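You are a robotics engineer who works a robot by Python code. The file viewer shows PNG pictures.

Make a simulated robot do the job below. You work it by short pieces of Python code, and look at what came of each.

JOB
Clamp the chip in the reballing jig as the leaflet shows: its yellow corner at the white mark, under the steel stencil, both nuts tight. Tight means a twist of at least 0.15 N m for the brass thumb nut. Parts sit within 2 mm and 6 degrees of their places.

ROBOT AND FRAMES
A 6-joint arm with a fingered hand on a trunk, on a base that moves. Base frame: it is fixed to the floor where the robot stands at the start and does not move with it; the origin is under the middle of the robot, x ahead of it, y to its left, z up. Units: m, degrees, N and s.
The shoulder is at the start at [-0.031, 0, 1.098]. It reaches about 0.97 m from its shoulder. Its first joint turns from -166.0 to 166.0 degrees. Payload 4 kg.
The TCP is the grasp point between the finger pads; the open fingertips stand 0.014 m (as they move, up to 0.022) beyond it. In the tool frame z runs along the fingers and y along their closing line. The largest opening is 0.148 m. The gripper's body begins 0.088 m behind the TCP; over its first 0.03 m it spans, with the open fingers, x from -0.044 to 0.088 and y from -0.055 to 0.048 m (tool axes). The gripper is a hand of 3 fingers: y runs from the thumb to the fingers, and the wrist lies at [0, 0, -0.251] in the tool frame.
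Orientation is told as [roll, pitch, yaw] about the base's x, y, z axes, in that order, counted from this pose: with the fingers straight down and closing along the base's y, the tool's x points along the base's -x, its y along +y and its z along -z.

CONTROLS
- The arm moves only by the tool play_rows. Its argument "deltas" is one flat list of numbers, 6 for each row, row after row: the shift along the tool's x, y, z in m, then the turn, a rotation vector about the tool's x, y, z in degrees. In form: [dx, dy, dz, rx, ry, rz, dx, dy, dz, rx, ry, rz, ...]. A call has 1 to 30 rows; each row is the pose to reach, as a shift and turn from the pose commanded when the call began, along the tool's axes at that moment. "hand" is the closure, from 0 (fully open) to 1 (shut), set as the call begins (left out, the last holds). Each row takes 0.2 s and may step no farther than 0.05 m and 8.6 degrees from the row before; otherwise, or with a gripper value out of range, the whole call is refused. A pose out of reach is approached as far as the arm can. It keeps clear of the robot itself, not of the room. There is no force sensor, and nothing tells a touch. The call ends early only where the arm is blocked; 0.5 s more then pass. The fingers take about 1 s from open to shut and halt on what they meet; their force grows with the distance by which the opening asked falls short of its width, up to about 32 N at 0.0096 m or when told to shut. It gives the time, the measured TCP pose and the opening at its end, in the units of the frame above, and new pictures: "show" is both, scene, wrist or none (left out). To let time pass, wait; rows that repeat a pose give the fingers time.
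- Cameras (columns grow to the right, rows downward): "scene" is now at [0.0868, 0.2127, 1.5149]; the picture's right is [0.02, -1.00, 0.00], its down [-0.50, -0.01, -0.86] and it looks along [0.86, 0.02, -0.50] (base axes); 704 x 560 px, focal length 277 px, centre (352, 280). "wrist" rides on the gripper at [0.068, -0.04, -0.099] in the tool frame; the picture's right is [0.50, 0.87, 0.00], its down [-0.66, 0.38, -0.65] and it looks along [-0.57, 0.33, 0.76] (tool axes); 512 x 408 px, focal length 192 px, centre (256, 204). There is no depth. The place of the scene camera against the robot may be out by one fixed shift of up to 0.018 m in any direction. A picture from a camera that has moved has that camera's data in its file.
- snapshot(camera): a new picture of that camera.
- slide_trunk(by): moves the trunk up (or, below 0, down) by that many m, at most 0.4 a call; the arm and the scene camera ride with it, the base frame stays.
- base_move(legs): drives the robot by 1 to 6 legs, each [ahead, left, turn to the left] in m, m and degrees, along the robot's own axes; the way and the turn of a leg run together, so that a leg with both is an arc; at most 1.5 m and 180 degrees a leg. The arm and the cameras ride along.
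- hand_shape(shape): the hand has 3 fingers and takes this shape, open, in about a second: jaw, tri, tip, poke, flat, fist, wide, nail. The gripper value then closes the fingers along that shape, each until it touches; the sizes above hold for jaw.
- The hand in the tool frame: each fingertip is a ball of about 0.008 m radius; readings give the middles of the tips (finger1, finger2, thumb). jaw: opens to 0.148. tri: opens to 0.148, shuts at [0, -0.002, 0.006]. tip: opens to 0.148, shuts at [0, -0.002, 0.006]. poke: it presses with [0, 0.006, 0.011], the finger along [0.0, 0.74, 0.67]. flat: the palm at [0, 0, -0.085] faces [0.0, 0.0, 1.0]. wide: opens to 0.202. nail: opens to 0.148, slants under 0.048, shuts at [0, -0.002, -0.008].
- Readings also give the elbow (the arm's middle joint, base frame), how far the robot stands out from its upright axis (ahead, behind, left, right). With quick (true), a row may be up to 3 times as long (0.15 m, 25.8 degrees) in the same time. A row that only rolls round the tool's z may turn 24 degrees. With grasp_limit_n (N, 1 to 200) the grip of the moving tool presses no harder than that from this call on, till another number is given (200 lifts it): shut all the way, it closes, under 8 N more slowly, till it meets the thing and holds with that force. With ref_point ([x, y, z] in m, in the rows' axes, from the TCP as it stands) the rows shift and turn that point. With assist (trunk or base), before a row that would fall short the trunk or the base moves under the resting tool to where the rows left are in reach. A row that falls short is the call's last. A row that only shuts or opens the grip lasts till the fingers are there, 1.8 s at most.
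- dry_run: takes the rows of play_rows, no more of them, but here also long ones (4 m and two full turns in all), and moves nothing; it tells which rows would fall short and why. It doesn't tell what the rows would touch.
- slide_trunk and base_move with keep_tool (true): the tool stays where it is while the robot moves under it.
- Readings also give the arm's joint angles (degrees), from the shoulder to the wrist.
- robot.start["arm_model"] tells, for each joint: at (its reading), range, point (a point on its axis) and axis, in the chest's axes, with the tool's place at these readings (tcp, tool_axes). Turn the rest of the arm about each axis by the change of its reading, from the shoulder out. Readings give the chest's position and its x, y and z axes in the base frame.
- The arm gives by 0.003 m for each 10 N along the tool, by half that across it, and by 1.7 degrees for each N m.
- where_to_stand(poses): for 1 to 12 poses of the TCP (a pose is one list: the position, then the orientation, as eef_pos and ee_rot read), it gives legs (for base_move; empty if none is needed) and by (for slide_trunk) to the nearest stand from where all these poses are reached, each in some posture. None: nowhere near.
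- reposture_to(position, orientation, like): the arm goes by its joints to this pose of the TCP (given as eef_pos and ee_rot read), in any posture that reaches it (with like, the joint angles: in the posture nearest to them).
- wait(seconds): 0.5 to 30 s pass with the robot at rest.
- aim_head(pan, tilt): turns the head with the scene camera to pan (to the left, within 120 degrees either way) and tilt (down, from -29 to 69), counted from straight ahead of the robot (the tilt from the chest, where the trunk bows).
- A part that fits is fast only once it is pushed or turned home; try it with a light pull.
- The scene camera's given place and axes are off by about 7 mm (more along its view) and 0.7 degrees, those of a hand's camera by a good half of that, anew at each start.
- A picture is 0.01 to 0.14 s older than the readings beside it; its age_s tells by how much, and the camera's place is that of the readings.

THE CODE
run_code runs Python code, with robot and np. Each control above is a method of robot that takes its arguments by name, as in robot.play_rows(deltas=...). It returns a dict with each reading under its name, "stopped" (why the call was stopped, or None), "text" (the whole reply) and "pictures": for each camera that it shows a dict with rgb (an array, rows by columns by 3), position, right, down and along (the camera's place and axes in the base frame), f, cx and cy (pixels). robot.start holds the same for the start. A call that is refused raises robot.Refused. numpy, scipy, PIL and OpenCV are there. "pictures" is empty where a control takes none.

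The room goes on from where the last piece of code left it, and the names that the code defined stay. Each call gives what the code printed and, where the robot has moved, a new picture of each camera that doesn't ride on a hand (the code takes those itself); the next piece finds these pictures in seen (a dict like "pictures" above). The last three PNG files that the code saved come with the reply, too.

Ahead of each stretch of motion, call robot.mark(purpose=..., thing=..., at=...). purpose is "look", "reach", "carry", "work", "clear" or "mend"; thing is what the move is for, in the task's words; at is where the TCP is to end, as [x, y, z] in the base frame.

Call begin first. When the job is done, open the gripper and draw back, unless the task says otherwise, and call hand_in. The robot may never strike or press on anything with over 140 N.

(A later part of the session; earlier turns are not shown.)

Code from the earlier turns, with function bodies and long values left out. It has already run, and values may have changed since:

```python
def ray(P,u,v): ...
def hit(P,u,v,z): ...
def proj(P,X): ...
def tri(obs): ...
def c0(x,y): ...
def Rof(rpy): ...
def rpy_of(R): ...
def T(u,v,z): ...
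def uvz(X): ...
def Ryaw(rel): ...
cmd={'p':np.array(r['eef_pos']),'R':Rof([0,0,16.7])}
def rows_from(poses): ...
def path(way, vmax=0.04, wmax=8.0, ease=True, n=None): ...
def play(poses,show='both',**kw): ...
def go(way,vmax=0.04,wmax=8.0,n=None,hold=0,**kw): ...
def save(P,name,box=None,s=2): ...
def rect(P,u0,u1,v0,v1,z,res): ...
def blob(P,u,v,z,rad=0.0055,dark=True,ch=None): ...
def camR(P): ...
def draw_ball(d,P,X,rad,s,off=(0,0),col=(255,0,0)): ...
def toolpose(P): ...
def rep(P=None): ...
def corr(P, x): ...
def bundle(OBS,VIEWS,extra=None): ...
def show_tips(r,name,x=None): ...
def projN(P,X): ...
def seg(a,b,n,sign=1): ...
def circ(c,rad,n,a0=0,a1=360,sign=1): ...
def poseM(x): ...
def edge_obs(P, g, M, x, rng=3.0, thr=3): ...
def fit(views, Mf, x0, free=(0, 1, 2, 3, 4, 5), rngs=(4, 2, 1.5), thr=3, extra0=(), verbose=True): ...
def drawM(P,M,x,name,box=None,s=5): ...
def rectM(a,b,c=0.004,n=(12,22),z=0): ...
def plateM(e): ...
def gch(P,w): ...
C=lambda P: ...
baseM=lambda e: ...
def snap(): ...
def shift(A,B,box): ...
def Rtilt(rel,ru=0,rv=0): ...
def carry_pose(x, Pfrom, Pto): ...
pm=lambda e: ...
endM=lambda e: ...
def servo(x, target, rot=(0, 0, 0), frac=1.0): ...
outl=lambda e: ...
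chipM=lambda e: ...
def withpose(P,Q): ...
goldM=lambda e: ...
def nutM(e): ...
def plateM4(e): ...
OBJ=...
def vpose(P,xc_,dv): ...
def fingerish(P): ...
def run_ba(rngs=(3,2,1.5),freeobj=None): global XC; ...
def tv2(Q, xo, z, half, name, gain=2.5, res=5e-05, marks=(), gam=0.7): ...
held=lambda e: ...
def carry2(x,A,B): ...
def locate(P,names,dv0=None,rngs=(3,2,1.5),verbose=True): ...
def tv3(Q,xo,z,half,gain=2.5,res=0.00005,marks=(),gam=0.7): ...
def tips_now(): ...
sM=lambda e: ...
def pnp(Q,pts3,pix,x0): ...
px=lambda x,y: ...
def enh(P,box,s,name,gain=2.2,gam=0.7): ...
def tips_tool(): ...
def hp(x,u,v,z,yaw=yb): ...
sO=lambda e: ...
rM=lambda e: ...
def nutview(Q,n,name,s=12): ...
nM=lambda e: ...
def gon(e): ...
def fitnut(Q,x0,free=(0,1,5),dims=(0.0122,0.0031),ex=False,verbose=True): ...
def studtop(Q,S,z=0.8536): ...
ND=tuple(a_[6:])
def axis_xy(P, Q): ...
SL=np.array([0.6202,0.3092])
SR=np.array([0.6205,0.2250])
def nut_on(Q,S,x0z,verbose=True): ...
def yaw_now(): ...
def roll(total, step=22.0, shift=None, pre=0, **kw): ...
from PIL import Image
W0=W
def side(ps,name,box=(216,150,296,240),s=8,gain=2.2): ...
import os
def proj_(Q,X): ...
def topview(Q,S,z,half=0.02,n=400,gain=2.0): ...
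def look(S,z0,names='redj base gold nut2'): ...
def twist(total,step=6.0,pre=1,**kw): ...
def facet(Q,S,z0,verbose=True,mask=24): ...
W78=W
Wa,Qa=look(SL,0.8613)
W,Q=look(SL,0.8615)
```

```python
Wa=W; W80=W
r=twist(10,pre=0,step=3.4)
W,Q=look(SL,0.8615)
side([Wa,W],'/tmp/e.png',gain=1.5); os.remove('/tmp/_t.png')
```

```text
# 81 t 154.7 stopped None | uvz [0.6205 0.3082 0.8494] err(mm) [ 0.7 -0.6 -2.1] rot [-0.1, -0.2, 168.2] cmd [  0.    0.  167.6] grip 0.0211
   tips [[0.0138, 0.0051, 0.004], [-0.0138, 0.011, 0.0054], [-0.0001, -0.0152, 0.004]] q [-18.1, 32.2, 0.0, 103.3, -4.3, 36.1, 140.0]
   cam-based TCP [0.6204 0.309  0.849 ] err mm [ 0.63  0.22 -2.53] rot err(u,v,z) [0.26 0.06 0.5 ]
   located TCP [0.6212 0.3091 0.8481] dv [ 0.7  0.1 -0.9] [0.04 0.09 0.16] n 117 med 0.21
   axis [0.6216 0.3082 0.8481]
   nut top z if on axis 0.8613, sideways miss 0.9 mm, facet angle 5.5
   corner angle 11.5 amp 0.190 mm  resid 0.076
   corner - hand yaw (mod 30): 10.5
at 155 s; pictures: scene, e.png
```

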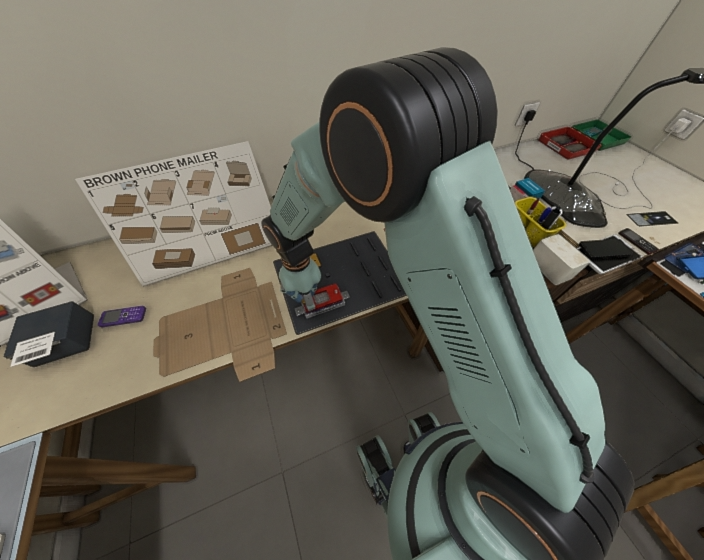

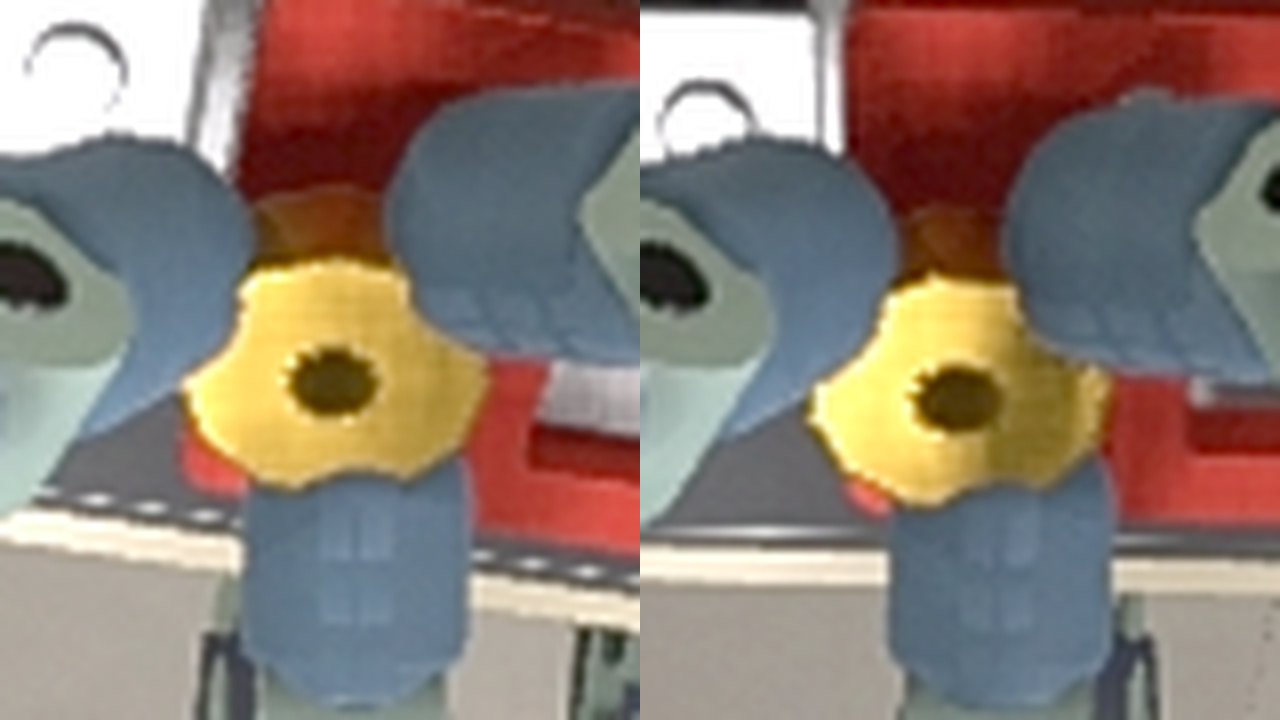

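```python
N2=np.array([0.7136,0.257])
print(yaw_now(), OBJ.keys() if hasattr(OBJ,'keys') else OBJ)
y0=yaw_now()-360
p0=uvz(cmd['p'])
robot.mark(purpose='clear',thing='first nut',at=[float(x) for x in T(p0[0],p0[1],0.872)])
r=play([(cmd['p'],cmd['R']),(T(p0[0],p0[1],0.858),Ryaw(y0+1)),(T(p0[0]+0.001,p0[1],0.872),Ryaw(y0+7))],show=None,hand=0.72,grasp_limit_n=8)
robot.mark(purpose='reach',thing='second nut',at=[float(x) for x in T(N2[0],N2[1],0.820)])
n=14; ps=[]
for i in range(1,n+1):
    s=i/n; e=0.5-0.5*np.cos(np.pi*min(1,s*1.1))
    uv=p0[:2]+(N2-p0[:2])*e
    z=0.872+0.004*np.sin(np.pi*min(1,s*1.6))-(0.872-0.842)*max(0,(s-0.55)/0.45)**1.3
    ps.append((T(uv[0],uv[1],z),Ryaw(y0+7+(-90-y0-7)*s)))
print(np.round([uvz(p) for p,_ in ps],4))
r=play(ps,show=None)
W=snap(); rep(W); Q=locate(W,'redj base gold'); print(axis_xy(W,Q))
save(W,'/tmp/w.png')
```

```text
150.99999999999997 dict_keys(['steel', 'gold', 'red', 'base', 'ear', 'blue', 'nut1', 'nut2', 'chip1', 'chip2', 'redj'])
# 82 t 156.4 stopped None | uvz [0.6198 0.3092 0.8723] err(mm) [-1.   0.5  0.3] rot [-0.2, -0.1, 174.6] cmd [  0.    0.  174.6] grip 0.0417
   tips [[0.0251, 0.0143, 0.0061], [-0.0241, 0.0154, 0.0054], [0.0, -0.0293, 0.0064]] q [-18.3, 29.7, 0.0, 103.2, -4.1, 38.7, 133.4]
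[[0.6212 0.308  0.8734]
 [0.6254 0.3057 0.8746]
 [0.6321 0.302  0.8755]
 [0.6409 0.2971 0.876 ]
 [0.6512 0.2914 0.8759]
 [0.6625 0.2852 0.8753]
 [0.674  0.2788 0.8744]
 [0.6851 0.2727 0.8725]
 [0.6951 0.2672 0.8681]
 [0.7034 0.2626 0.8639]
 [0.7094 0.2593 0.8591]
 [0.7128 0.2574 0.8537]
 [0.7136 0.257  0.848 ]
 [0.7136 0.257  0.842 ]]
# 83 t 159.6 stopped None | uvz [0.7138 0.2568 0.8414] err(mm) [ 0.2 -0.2 -0.6] rot [-0.1, -0.2, -73.3] cmd [  0.    0.  -73.4] grip 0.0417
   tips [[0.0251, 0.0143, 0.0061], [-0.0241, 0.0154, 0.0054], [0.0, -0.0293, 0.0064]] q [-10.4, 41.5, 0.0, 84.5, -2.4, 45.4, 12.0]
   cam-based TCP [0.7134 0.2557 0.8422] err mm [-0.19 -1.28  0.2 ] rot err(u,v,z) [-0.18  0.16  0.01]
   located TCP [0.7134 0.2557 0.8399] dv [ 0.   0.  -2.3] [ 0.07  0.07 -0.62] n 220 med 0.16
[0.714  0.2566 0.8399]
at 160 s; pictures: scene, w.png
```

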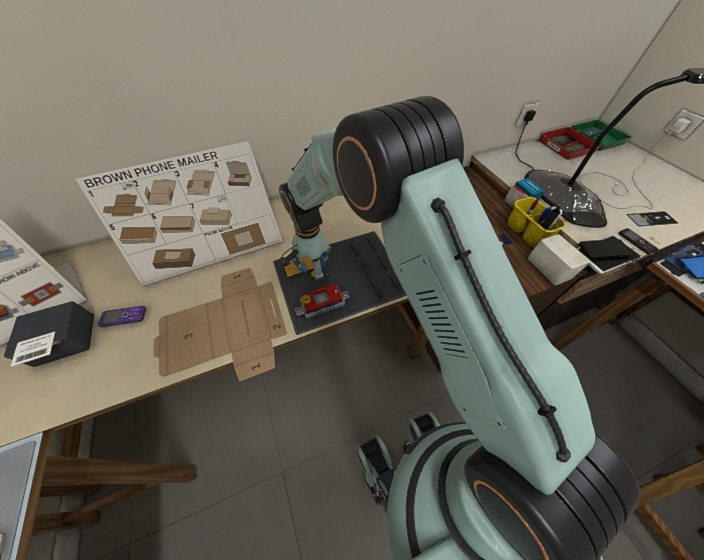

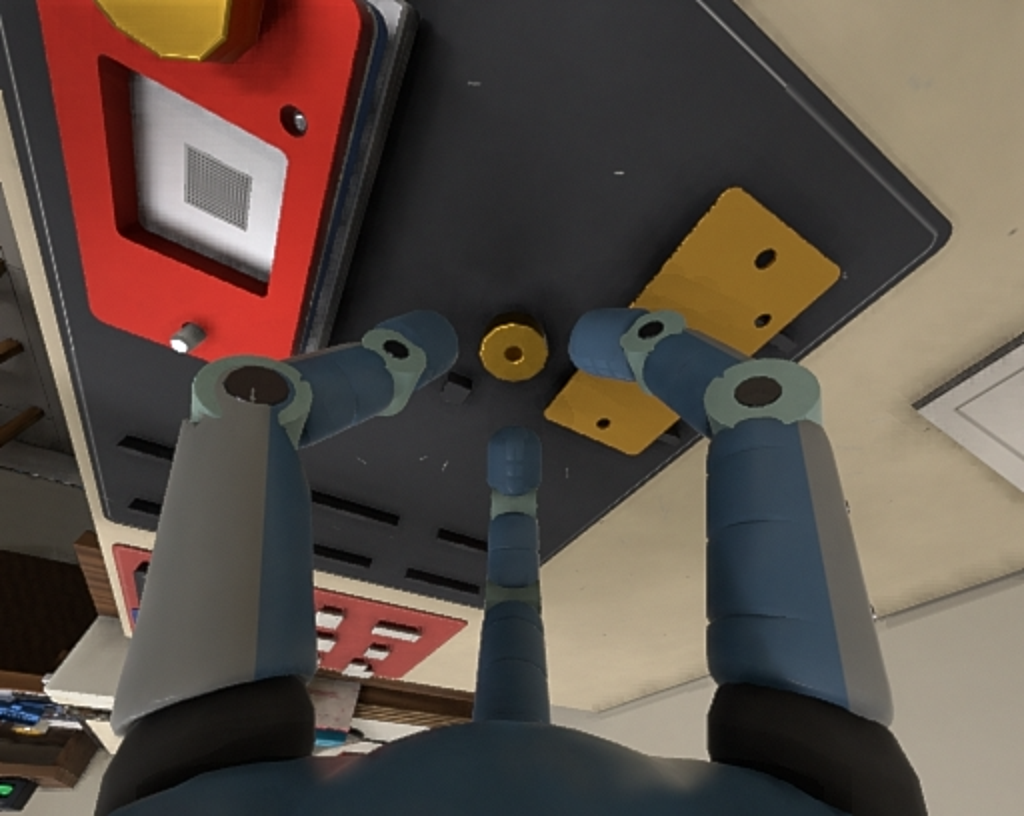

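```python
x=fitnut(Q,np.array([N2[0],N2[1],0.8293,0,0,0]),free=(0,1,5),dims=ND,verbose=True); print(x)
facet(Q,N2,0.8293)
print(OBJ['gold'] if not hasattr(OBJ['gold'],'shape') else OBJ['gold'].shape)
def back(Q,px,z):
    d=Q['along']+(px[0]-Q['cx'])/Q['f']*Q['right']+(px[1]-Q['cy'])/Q['f']*Q['down']
    return uvz(Q['position']+d*(z-Q['position'][2])/d[2])
for px in [(545/2,412/2),(736/2,187/2),(457/2,391/2)]:
    print([np.round(back(Q,px,z),4) for z in (0.8215,0.826)])
print(np.array([uvz(x) for x in tips_now()]))
Image.fromarray(topview(Q,N2,0.8293,half=0.05,n=800)).save('/tmp/e.png')
```

```text
nut [0.7138 0.2573 0.8293] [ 0.   0.  15.4] [] 0.105
[0.7138 0.2573 0.8293 0.     0.     0.2696]
   corner angle 0.8 amp 0.140 mm  resid 0.040
{'M': <function plateM at 0x7fe5cf5ee200>, 'w': (1, 0, -1), 'x': array([0.769 , 0.2834, 0.822 , 0.    , 0.    , 0.0068, 0.0272, 0.0521, 0.003 , 0.0024])}
[array([0.7431, 0.2336, 0.8215]), array([0.7408, 0.2368, 0.826 ])]
[array([0.7437, 0.3349, 0.8215]), array([0.7413, 0.3345, 0.826 ])]
[array([0.7047, 0.2248, 0.8215]), array([0.7037, 0.2284, 0.826 ])]
[[0.7269 0.2821 0.835 ]
 [0.7278 0.2328 0.836 ]
 [0.684  0.2573 0.835 ]]
at 160 s; pictures: scene, e.png
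```

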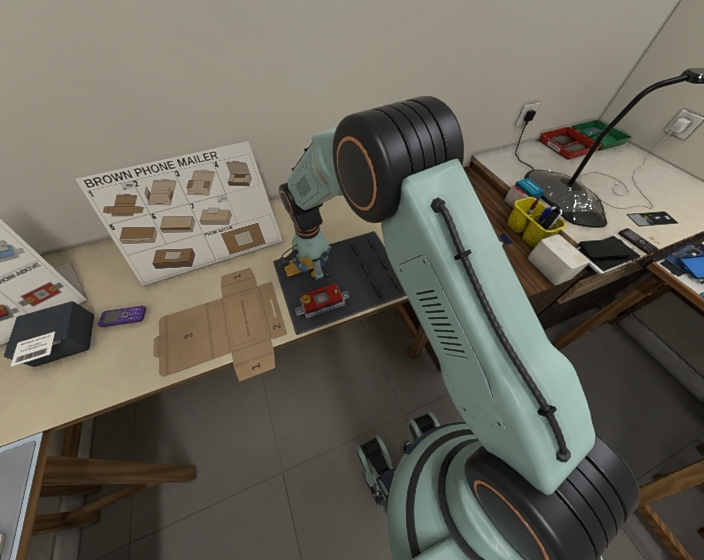

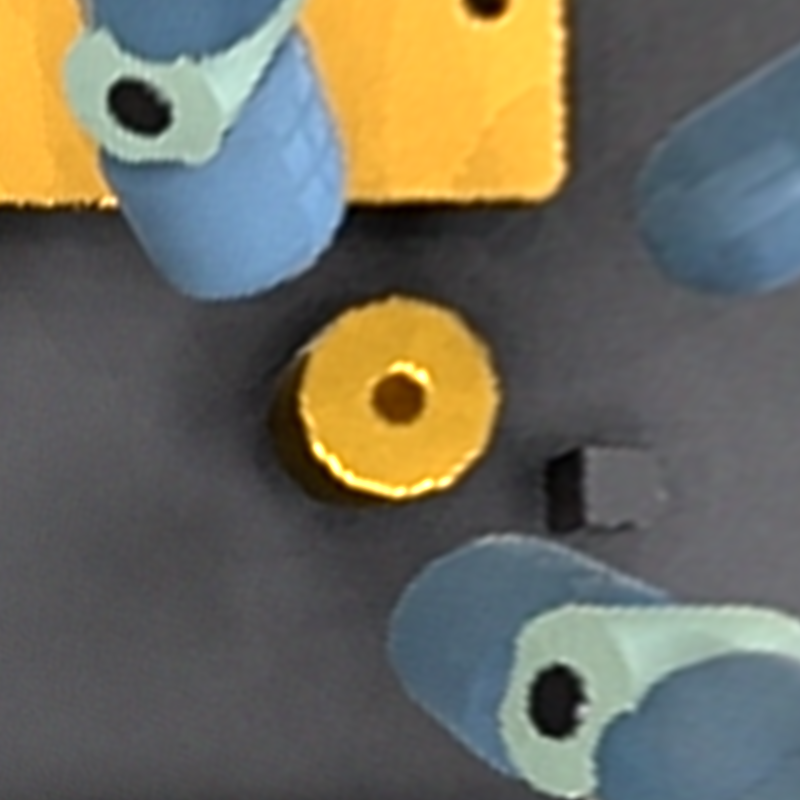

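```python
N2=x[:2].copy()
a=axis_xy(W,Q); c=uvz(cmd['p']); tgt=c[:2]+(N2-a[:2]); print(tgt)
robot.mark(purpose='reach',thing='second nut',at=[float(v) for v in T(tgt[0],tgt[1],0.8197)])
r=play([(T(tgt[0],tgt[1],0.835),Ryaw(-87)),(T(tgt[0],tgt[1],0.827),Ryaw(-84)),(T(tgt[0],tgt[1],0.822),Ryaw(-83)),(T(tgt[0],tgt[1],0.8197),Ryaw(-83))],show=None,hand=0.755)
r=play([(cmd['p'],cmd['R'])],show=None,hand=0.92,grasp_limit_n=8)
W=snap(); rep(W); Q=locate(W,'redj base gold'); print(axis_xy(W,Q))
x=fitnut(Q,np.array([N2[0],N2[1],0.8293,0,0,0]),free=(0,1,5),dims=ND,verbose=True)
save(W,'/tmp/w.png'); side([W0,W],'/tmp/e.png',gain=1.8); os.remove('/tmp/_t.png')
```

```text
[0.7134 0.2577]
# 84 t 160.6 stopped None | uvz [0.7126 0.2568 0.8179] err(mm) [-0.8 -0.9 -1.8] rot [-0.1, -0.1, -66.7] cmd [  0.    0.  -66.4] grip 0.0354
   tips [[0.0221, 0.0132, 0.0059], [-0.0225, 0.0125, 0.0058], [0.0, -0.0263, 0.0062]] q [-10.5, 43.9, 0.0, 84.2, -2.5, 43.4, 5.6]
# 85 t 161.5 stopped None | uvz [0.7124 0.2567 0.8179] err(mm) [-1.  -1.  -1.8] rot [-0.1, -0.1, -66.7] cmd [  0.    0.  -66.4] grip 0.0213
   tips [[0.0147, 0.0093, 0.0058], [-0.0155, 0.0088, 0.005], [0.0003, -0.019, 0.006]] q [-10.5, 43.9, 0.0, 84.2, -2.5, 43.4, 5.7]
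   cam-based TCP [0.7131 0.2577 0.8186] err mm [-0.25  0.01 -1.05] rot err(u,v,z) [-0.12  0.11 -0.34]
   located TCP [0.7136 0.2571 0.8173] dv [ 0.5 -0.6 -1.3] [ 0.1   0.04 -0.01] n 173 med 0.19
[0.7141 0.258  0.8173]
nut [0.7144 0.2575 0.8293] [0.  0.  8.8] [] 0.237
at 162 s; pictures: scene, w.png, e.png
```

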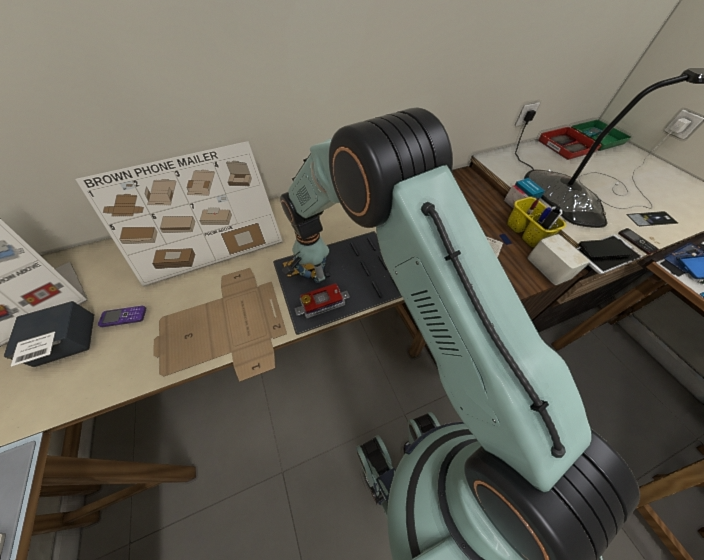

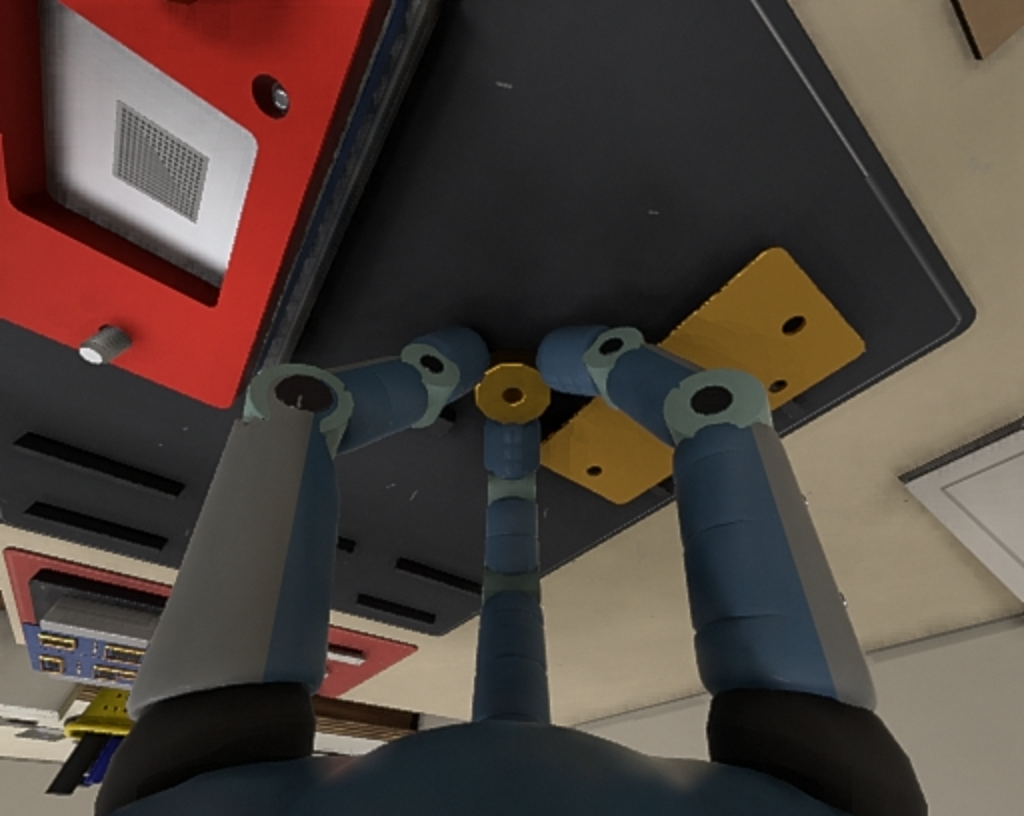

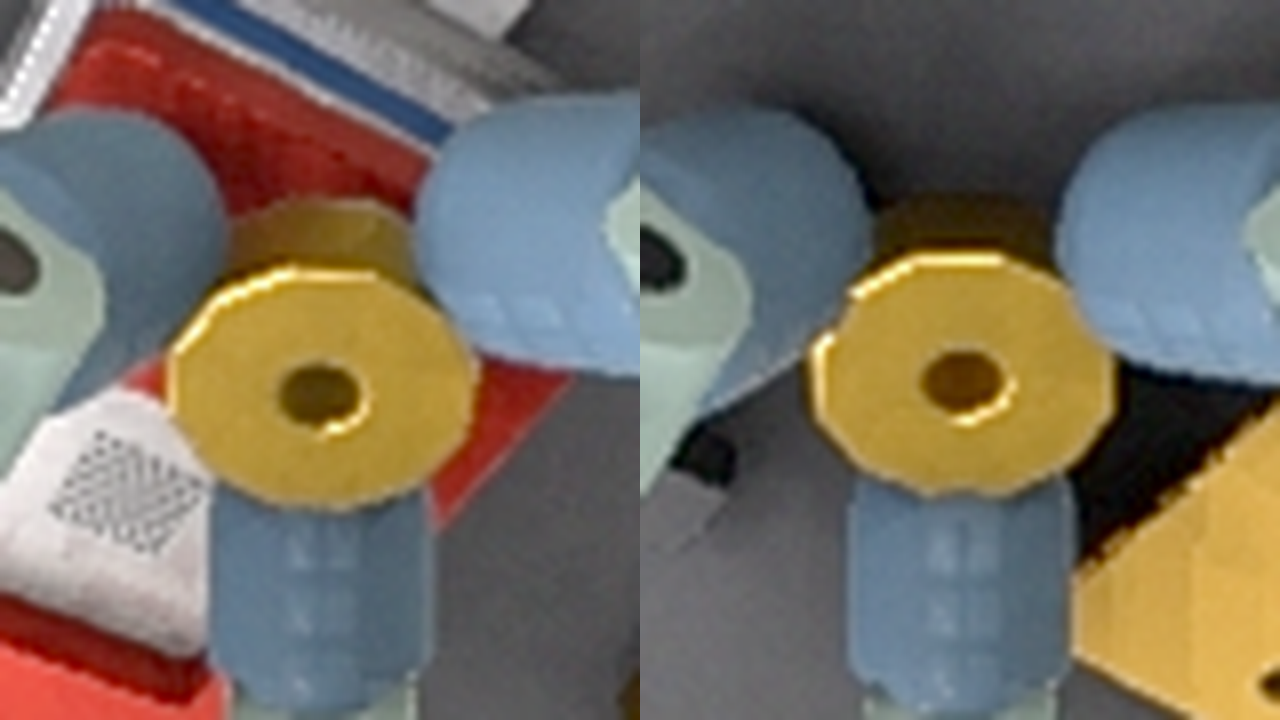

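```python
WG=W; QG=Q
p0=uvz(cmd['p']); tg=np.array(SR)-np.array([0.0004,0.0005])
n=21; ps=[]
for i in range(1,n+1):
    s=i/n
    sh=np.clip((i-3)/(n-5),0,1); e=0.5-0.5*np.cos(np.pi*sh)
    uv=p0[:2]+(tg-p0[:2])*e
    up=np.sin(0.5*np.pi*min(1,i/9))**1.5
    z=p0[2]+(0.874-p0[2])*up-(0.874-0.8635)*(0.5-0.5*np.cos(np.pi*np.clip((i-13)/(n-13),0,1)))
    yaw=-83+168*np.clip((i-1)/(n-1),0,1)
    ps.append((T(uv[0],uv[1],z),Ryaw(yaw)))
print(np.round([uvz(p) for p,_ in ps],4))
d=robot.dry_run(deltas=rows_from(ps)); print(d['text'][:1200])
```

```text
[[0.7134 0.2577 0.8236]
 [0.7134 0.2577 0.8306]
 [0.7134 0.2577 0.8389]
 [0.7125 0.2574 0.8477]
 [0.7098 0.2564 0.8561]
 [0.7055 0.2549 0.8635]
 [0.6997 0.2528 0.8692]
 [0.6926 0.2503 0.8728]
 [0.6846 0.2475 0.874 ]
 [0.6758 0.2443 0.874 ]
 [0.6667 0.2411 0.874 ]
 [0.6576 0.2379 0.874 ]
 [0.6489 0.2347 0.874 ]
 [0.6408 0.2319 0.8736]
 [0.6338 0.2294 0.8725]
 [0.628  0.2273 0.8708]
 [0.6236 0.2258 0.8688]
 [0.621  0.2248 0.8667]
 [0.6201 0.2245 0.865 ]
 [0.6201 0.2245 0.8639]
 [0.6201 0.2245 0.8635]]
every row is in reach
fingertips at the last pose, as now bent (base frame): [[0.524, 0.376, 0.857], [0.518, 0.406, 0.858], [0.548, 0.396, 0.857]]
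at 162 s; pictures: scene
```

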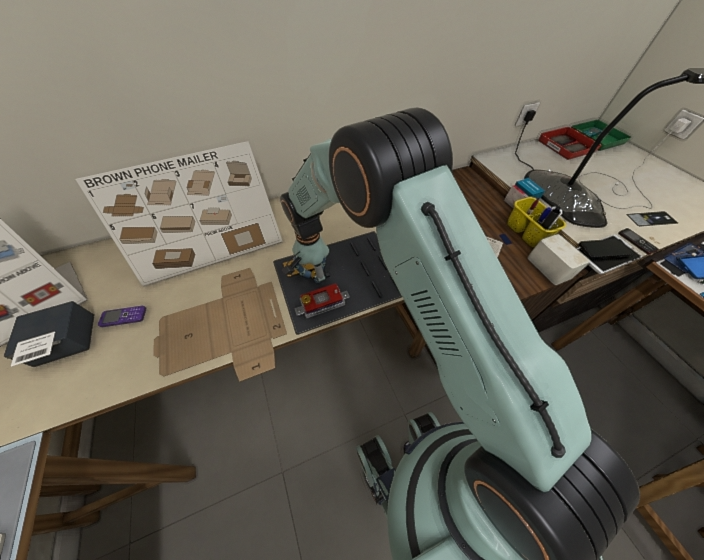

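```python
robot.mark(purpose='carry',thing='second nut',at=[float(v) for v in T(tg[0],tg[1],0.855)])
r=play(ps,show=None)
W=snap(); rep(W); Q=locate(W,'redj base gold'); a=axis_xy(W,Q); print(a)
ztop=a[2]-0.0016+0.0136
x=fitnut(Q,np.array([a[0],a[1],ztop,0,0,0]),free=(0,1,5),dims=ND,verbose=True); print('nut - stud mm',np.round((x[:2]-SR)*1000,2),'axis - stud',np.round((a[:2]-SR)*1000,2))
save(W,'/tmp/w.png'); side([WG,W],'/tmp/e.png',gain=1.8); os.remove('/tmp/_t.png')
```

```text
# 86 t 166.2 stopped None | uvz [0.6203 0.2255 0.8643] err(mm) [0.2 1.  0.8] rot [0.0, 0.3, 101.6] cmd [  0.    0.  101.6] grip 0.0215
   tips [[0.0157, 0.0078, 0.0054], [-0.0159, 0.0086, 0.0056], [0.0004, -0.0183, 0.0056]] q [-8.9, 28.2, 0.0, 107.8, -2.6, 35.3, -164.1]
   cam-based TCP [0.6205 0.2243 0.8635] err mm [ 0.36 -0.16 -0.02] rot err(u,v,z) [-0.16 -0.03  0.17]
   located TCP [0.6217 0.226  0.862 ] dv [ 1.2  1.7 -1.5] [-0.17  0.23 -0.36] n 190 med 0.2
[0.6211 0.2252 0.862 ]
nut [0.6207 0.2258 0.874 ] [0.  0.  7.4] [] 0.322
nut - stud mm [0.23 0.8 ] axis - stud [0.56 0.25]
at 166 s; pictures: scene, w.png, e.png
```

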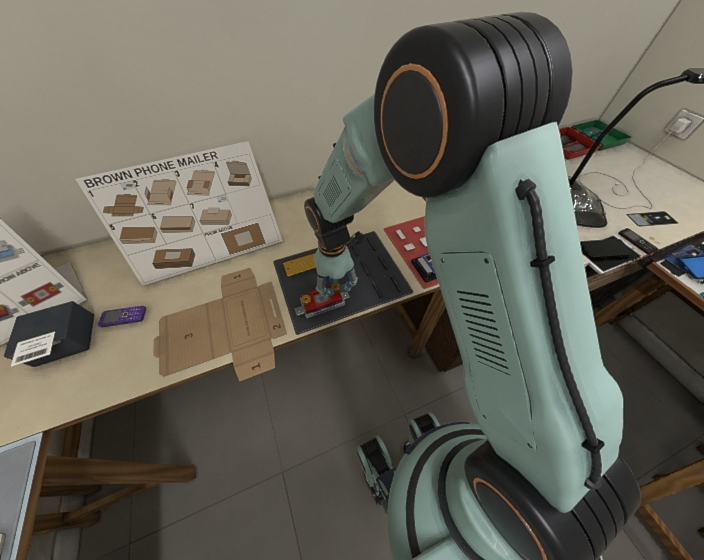

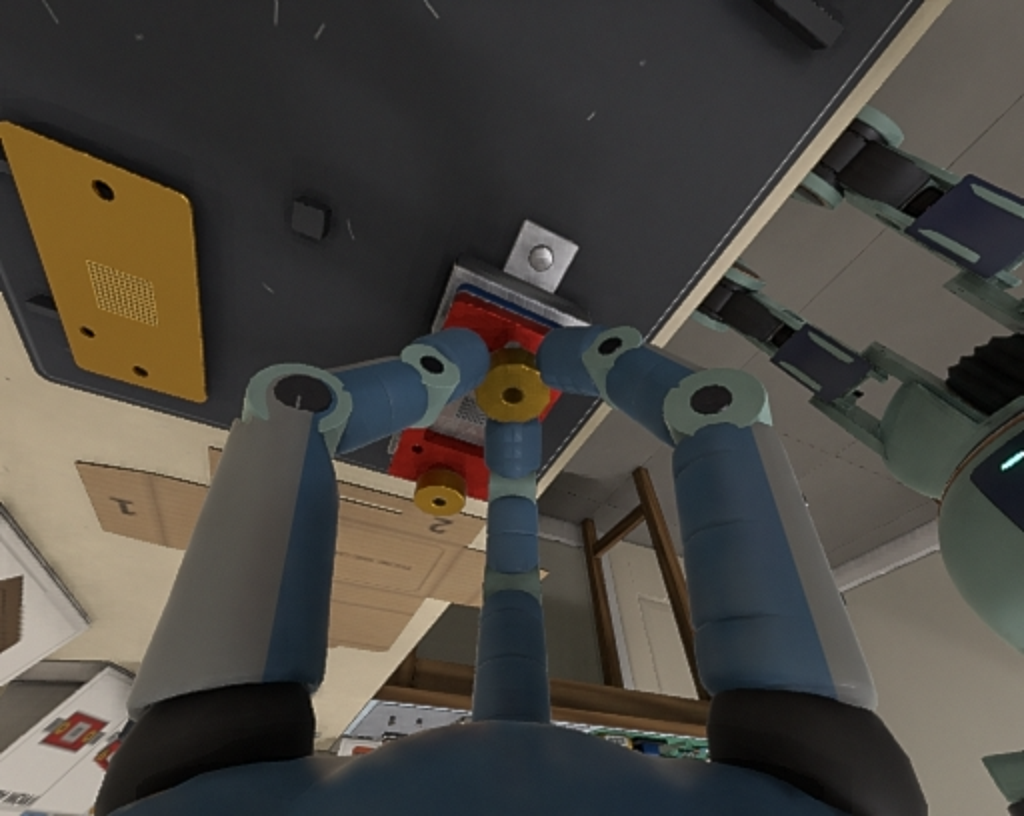

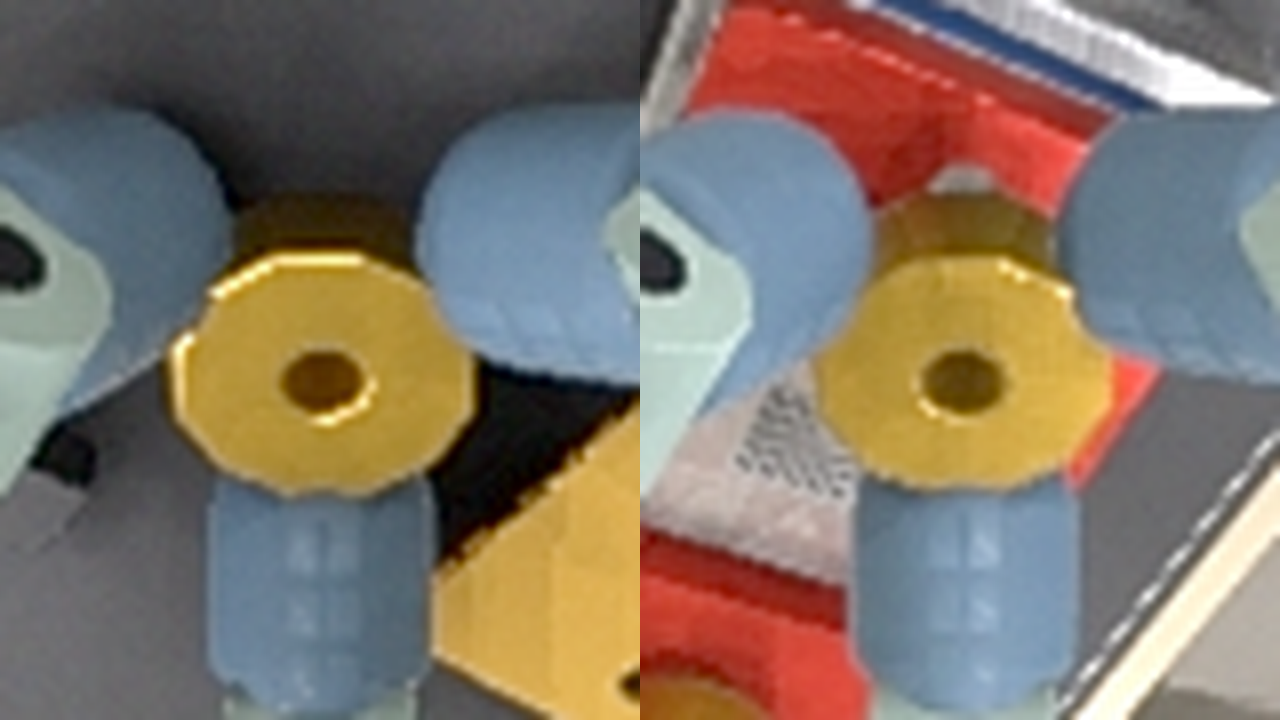

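```python
c=uvz(cmd['p']); tg=c[:2]-np.array([0.0004,0.0005])
r=play([(T(tg[0],tg[1],z),cmd['R']) for z in (0.861,0.8585,0.8562,0.8545)],show=None)
Wa=W
W=snap(); rep(W); Q=locate(W,'redj base gold'); a=axis_xy(W,Q); print(a); nut_on(Q,SR,0.866); facet(Q,SR,0.866)
save(W,'/tmp/w.png'); side([Wa,W],'/tmp/e.png',gain=1.8); os.remove('/tmp/_t.png')
```

```text
# 87 t 167.3 stopped None | uvz [0.6193 0.2242 0.8547] err(mm) [-0.4  0.2  0.2] rot [0.0, 0.3, 101.6] cmd [  0.    0.  101.6] grip 0.021
   tips [[0.0157, 0.0078, 0.0054], [-0.0161, 0.009, 0.0049], [-0.0003, -0.0182, 0.006]] q [-8.8, 29.2, 0.0, 107.9, -2.7, 34.1, -164.2]
   cam-based TCP [0.6192 0.2246 0.8533] err mm [-0.51  0.62 -1.17] rot err(u,v,z) [-0.16 -0.12  0.12]
   located TCP [0.6211 0.2257 0.853 ] dv [ 1.9  1.1 -0.3] [-0.19  0.24 -0.11] n 177 med 0.22
[0.6205 0.2249 0.853 ]
   nut top z if on axis 0.8653, sideways miss -0.3 mm, facet angle 19.8
   corner angle 13.9 amp 0.136 mm  resid 0.063
at 167 s; pictures: scene, w.png, e.png
```

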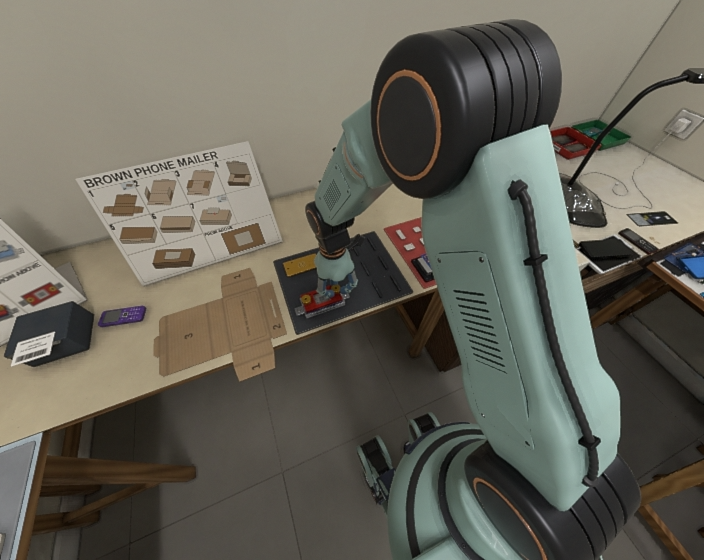

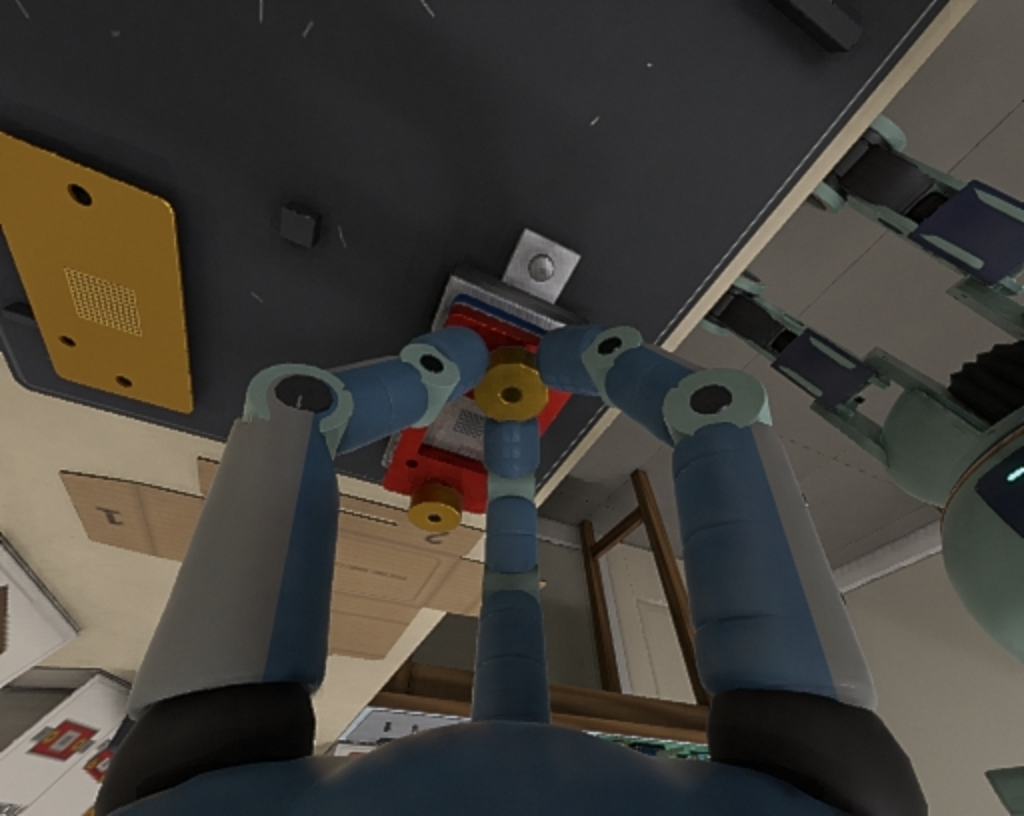

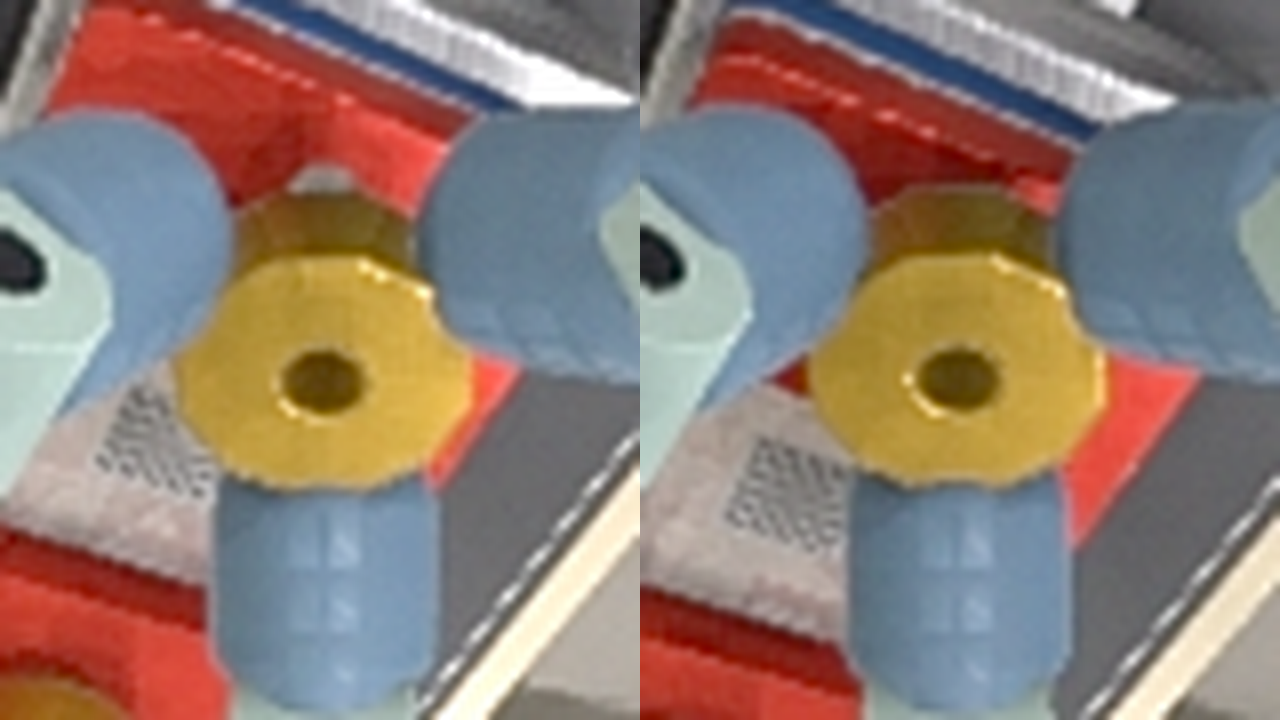

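```python
def look2(z0):
    W=snap(); rep(W)
    Q=locate(W,'redj base gold'); print('   axis',axis_xy(W,Q)); nut_on(Q,SR,z0)
    ph=facet(Q,SR,z0); print('   corner - hand yaw (mod 30): %.1f'%((ph-yaw_now())%30))
    return W,Q
robot.mark(purpose='work',thing='second nut',at=[float(v) for v in cmd['p']+np.array([0,0,-0.002])])
Wa=W
r=roll(333,step=23,shift=[0,0,-0.0017])
W,Q=look2(0.8645)
save(W,'/tmp/w.png'); side([Wa,W],'/tmp/e.png',gain=1.8); os.remove('/tmp/_t.png')
```

```text
# 88 t 170.8 stopped None | uvz [0.6188 0.2246 0.8531] err(mm) [-0.9  0.6  0.3] rot [0.1, -0.1, 128.5] cmd [  0.    0.  128.6] grip 0.0207
   tips [[0.0157, 0.0078, 0.0054], [-0.0161, 0.0083, 0.0046], [-0.0003, -0.0182, 0.006]] q [-8.7, 29.5, 0.0, 107.7, -2.4, 34.2, 168.8]
   cam-based TCP [0.6213 0.224  0.852 ] err mm [ 1.57 -0.02 -0.82] rot err(u,v,z) [-0.1  -0.03 -0.06]
   located TCP [0.6207 0.2255 0.8516] dv [-0.5  1.5 -0.3] [-0.1  -0.03  0.06] n 92 med 0.17
   axis [0.6205 0.2245 0.8516]
   nut top z if on axis 0.8644, sideways miss -0.0 mm, facet angle 8.9
   corner angle 9.0 amp 0.137 mm  resid 0.083
   corner - hand yaw (mod 30): 17.0
at 171 s; pictures: scene, w.png, e.png
```

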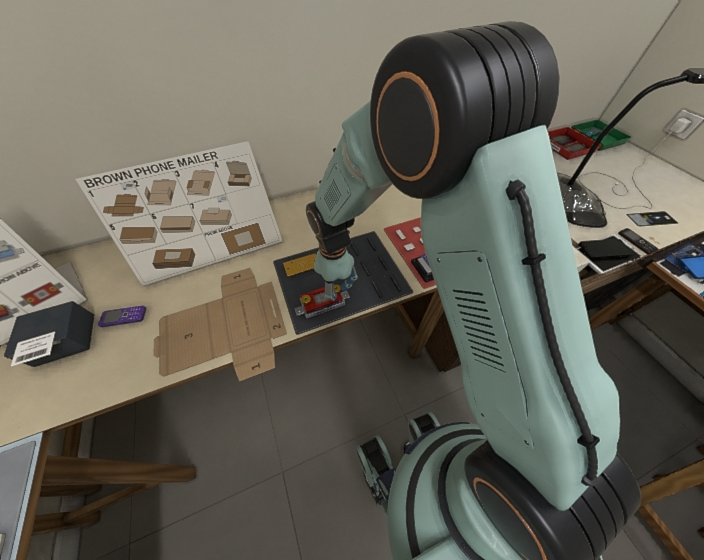

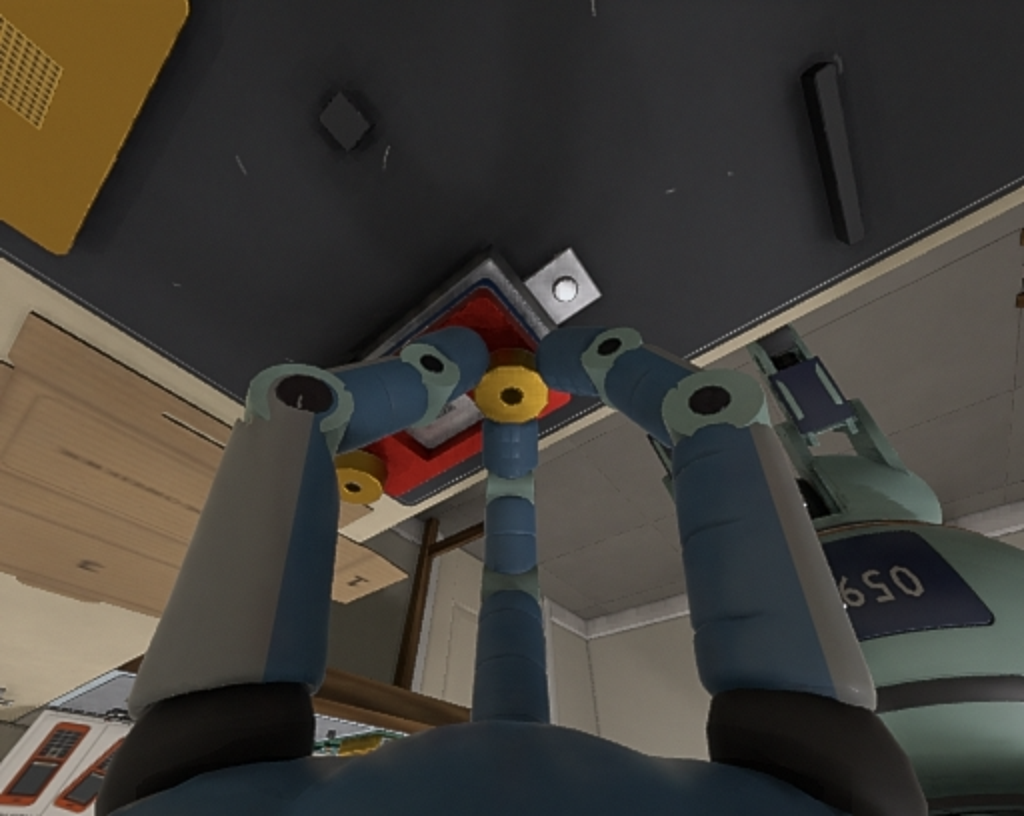

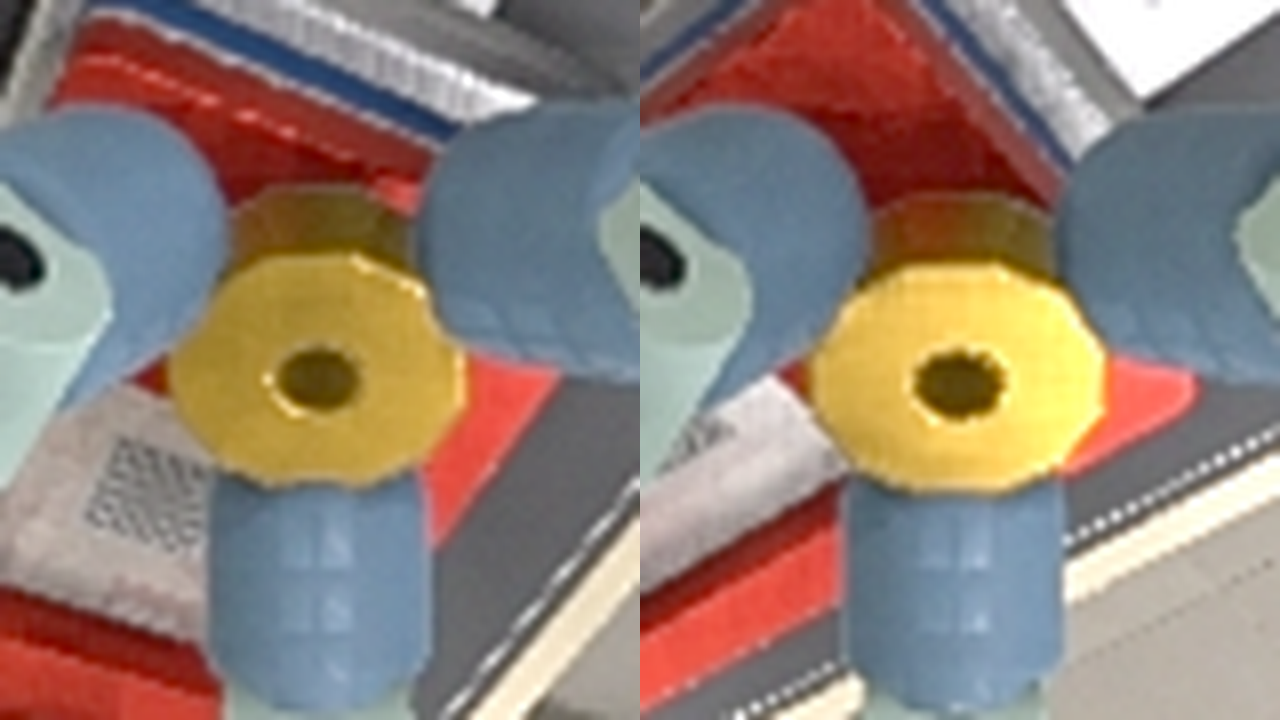

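```python
Ws=[]
for k in range(2):
    r=roll(-330,step=23,shift=[0,0,0.0 if k==0 else 0.0006],pre=1,hand=0.75)
    Wo,Qo=look2(0.864)
    zo,xo=nut_on(Qo,SR,0.864,verbose=False)
    assert 0.861<zo<0.866 and r['stopped'] is None
    r=roll(330,step=23,shift=[0,0,-0.0008],pre=1,hand=0.92,grasp_limit_n=8)
    W,Q=look2(0.8635); Ws+=[Wo,W]
    assert r['stopped'] is None
side(Ws,'/tmp/e.png',s=5,gain=1.8); os.remove('/tmp/_t.png')
```

```text
# 89 t 175.3 stopped None | uvz [0.6178 0.2229 0.8518] err(mm) [-1.9 -1.1 -1. ] rot [0.0, 0.0, 98.8] cmd [ 0.   0.  98.6] grip 0.0371
   tips [[0.0231, 0.0129, 0.0056], [-0.0228, 0.0129, 0.0057], [0.0004, -0.0257, 0.006]] q [-8.8, 29.6, 0.0, 107.7, -2.6, 34.1, -161.3]
   cam-based TCP [0.6195 0.2248 0.8516] err mm [-0.24  0.77 -1.19] rot err(u,v,z) [-0.17  0.06  0.16]
   located TCP [0.6213 0.2258 0.85  ] dv [ 1.8  1.  -1.6] [-0.19  0.2  -0.08] n 186 med 0.23
   axis [0.6206 0.225  0.8501]
   nut top z if on axis 0.8646, sideways miss -0.3 mm, facet angle 21.3
   corner angle 8.9 amp 0.156 mm  resid 0.046
   corner - hand yaw (mod 30): 16.9
# 90 t 180.3 stopped None | uvz [0.6199 0.2238 0.8516] err(mm) [ 0.2 -0.2 -0.4] rot [-0.1, -0.1, 128.8] cmd [  0.    0.  128.6] grip 0.0231
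   tips [[0.0152, 0.0075, 0.0046], [-0.0159, 0.0089, 0.0046], [0.0002, -0.0181, 0.0053]] q [-8.7, 29.6, 0.0, 107.9, -2.3, 33.8, 168.3]
   cam-based TCP [0.6191 0.2245 0.8504] err mm [-0.55  0.5  -1.61] rot err(u,v,z) [ 0.03 -0.04  0.19]
   located TCP [0.6206 0.2259 0.8492] dv [ 1.4  1.4 -1.1] [-0.08 -0.04 -0.01] n 88 med 0.15
   axis [0.6204 0.225  0.8492]
   nut top z if on axis 0.8635, sideways miss -0.1 mm, facet angle 14.1
   corner angle 9.9 amp 0.165 mm  resid 0.067
   corner - hand yaw (mod 30): 17.9
# 91 t 185.4 stopped None | uvz [0.6194 0.2246 0.8522] err(mm) [-0.3  0.6 -0.4] rot [-0.1, 0.0, 98.7] cmd [ 0.   0.  98.6] grip 0.0379
   tips [[0.023, 0.0136, 0.0048], [-0.0218, 0.0132, 0.0058], [0.0, -0.0265, 0.006]] q [-8.6, 29.6, 0.0, 107.9, -2.3, 33.8, -161.5]
   cam-based TCP [0.6192 0.2232 0.853 ] err mm [-0.45 -0.78  0.43] rot err(u,v,z) [0.08 0.05 0.12]
   located TCP [0.6217 0.2254 0.8506] dv [ 2.4  2.2 -2.5] [-0.23  0.1  -0.09] n 186 med 0.22
   axis [0.621  0.2246 0.8506]
   nut top z if on axis 0.8637, sideways miss -0.3 mm, facet angle 28.9
   corner angle 9.5 amp 0.148 mm  resid 0.060
   corner - hand yaw (mod 30): 17.5
# 92 t 190.3 stopped None | uvz [0.6191 0.2249 0.8517] err(mm) [-0.6  0.9 -0.1] rot [0.1, -0.2, 128.6] cmd [  0.    0.  128.6] grip 0.0236
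   tips [[0.0157, 0.0093, 0.0047], [-0.0164, 0.0081, 0.0049], [-0.0003, -0.0177, 0.0061]] q [-8.6, 29.6, 0.0, 107.8, -2.1, 34.0, 168.5]
   cam-based TCP [0.62   0.2236 0.852 ] err mm [ 0.26 -0.44  0.2 ] rot err(u,v,z) [-0.    0.18 -0.19]
   located TCP [0.6205 0.2259 0.8493] dv [ 0.5  2.4 -2.7] [-0.09 -0.05  0.  ] n 86 med 0.16
   axis [0.6203 0.2249 0.8493]
   nut top z if on axis 0.8627, sideways miss 0.3 mm, facet angle 29.8
   corner angle 9.8 amp 0.118 mm  resid 0.063
   corner - hand yaw (mod 30): 17.8
at 190 s; pictures: scene, e.png
```

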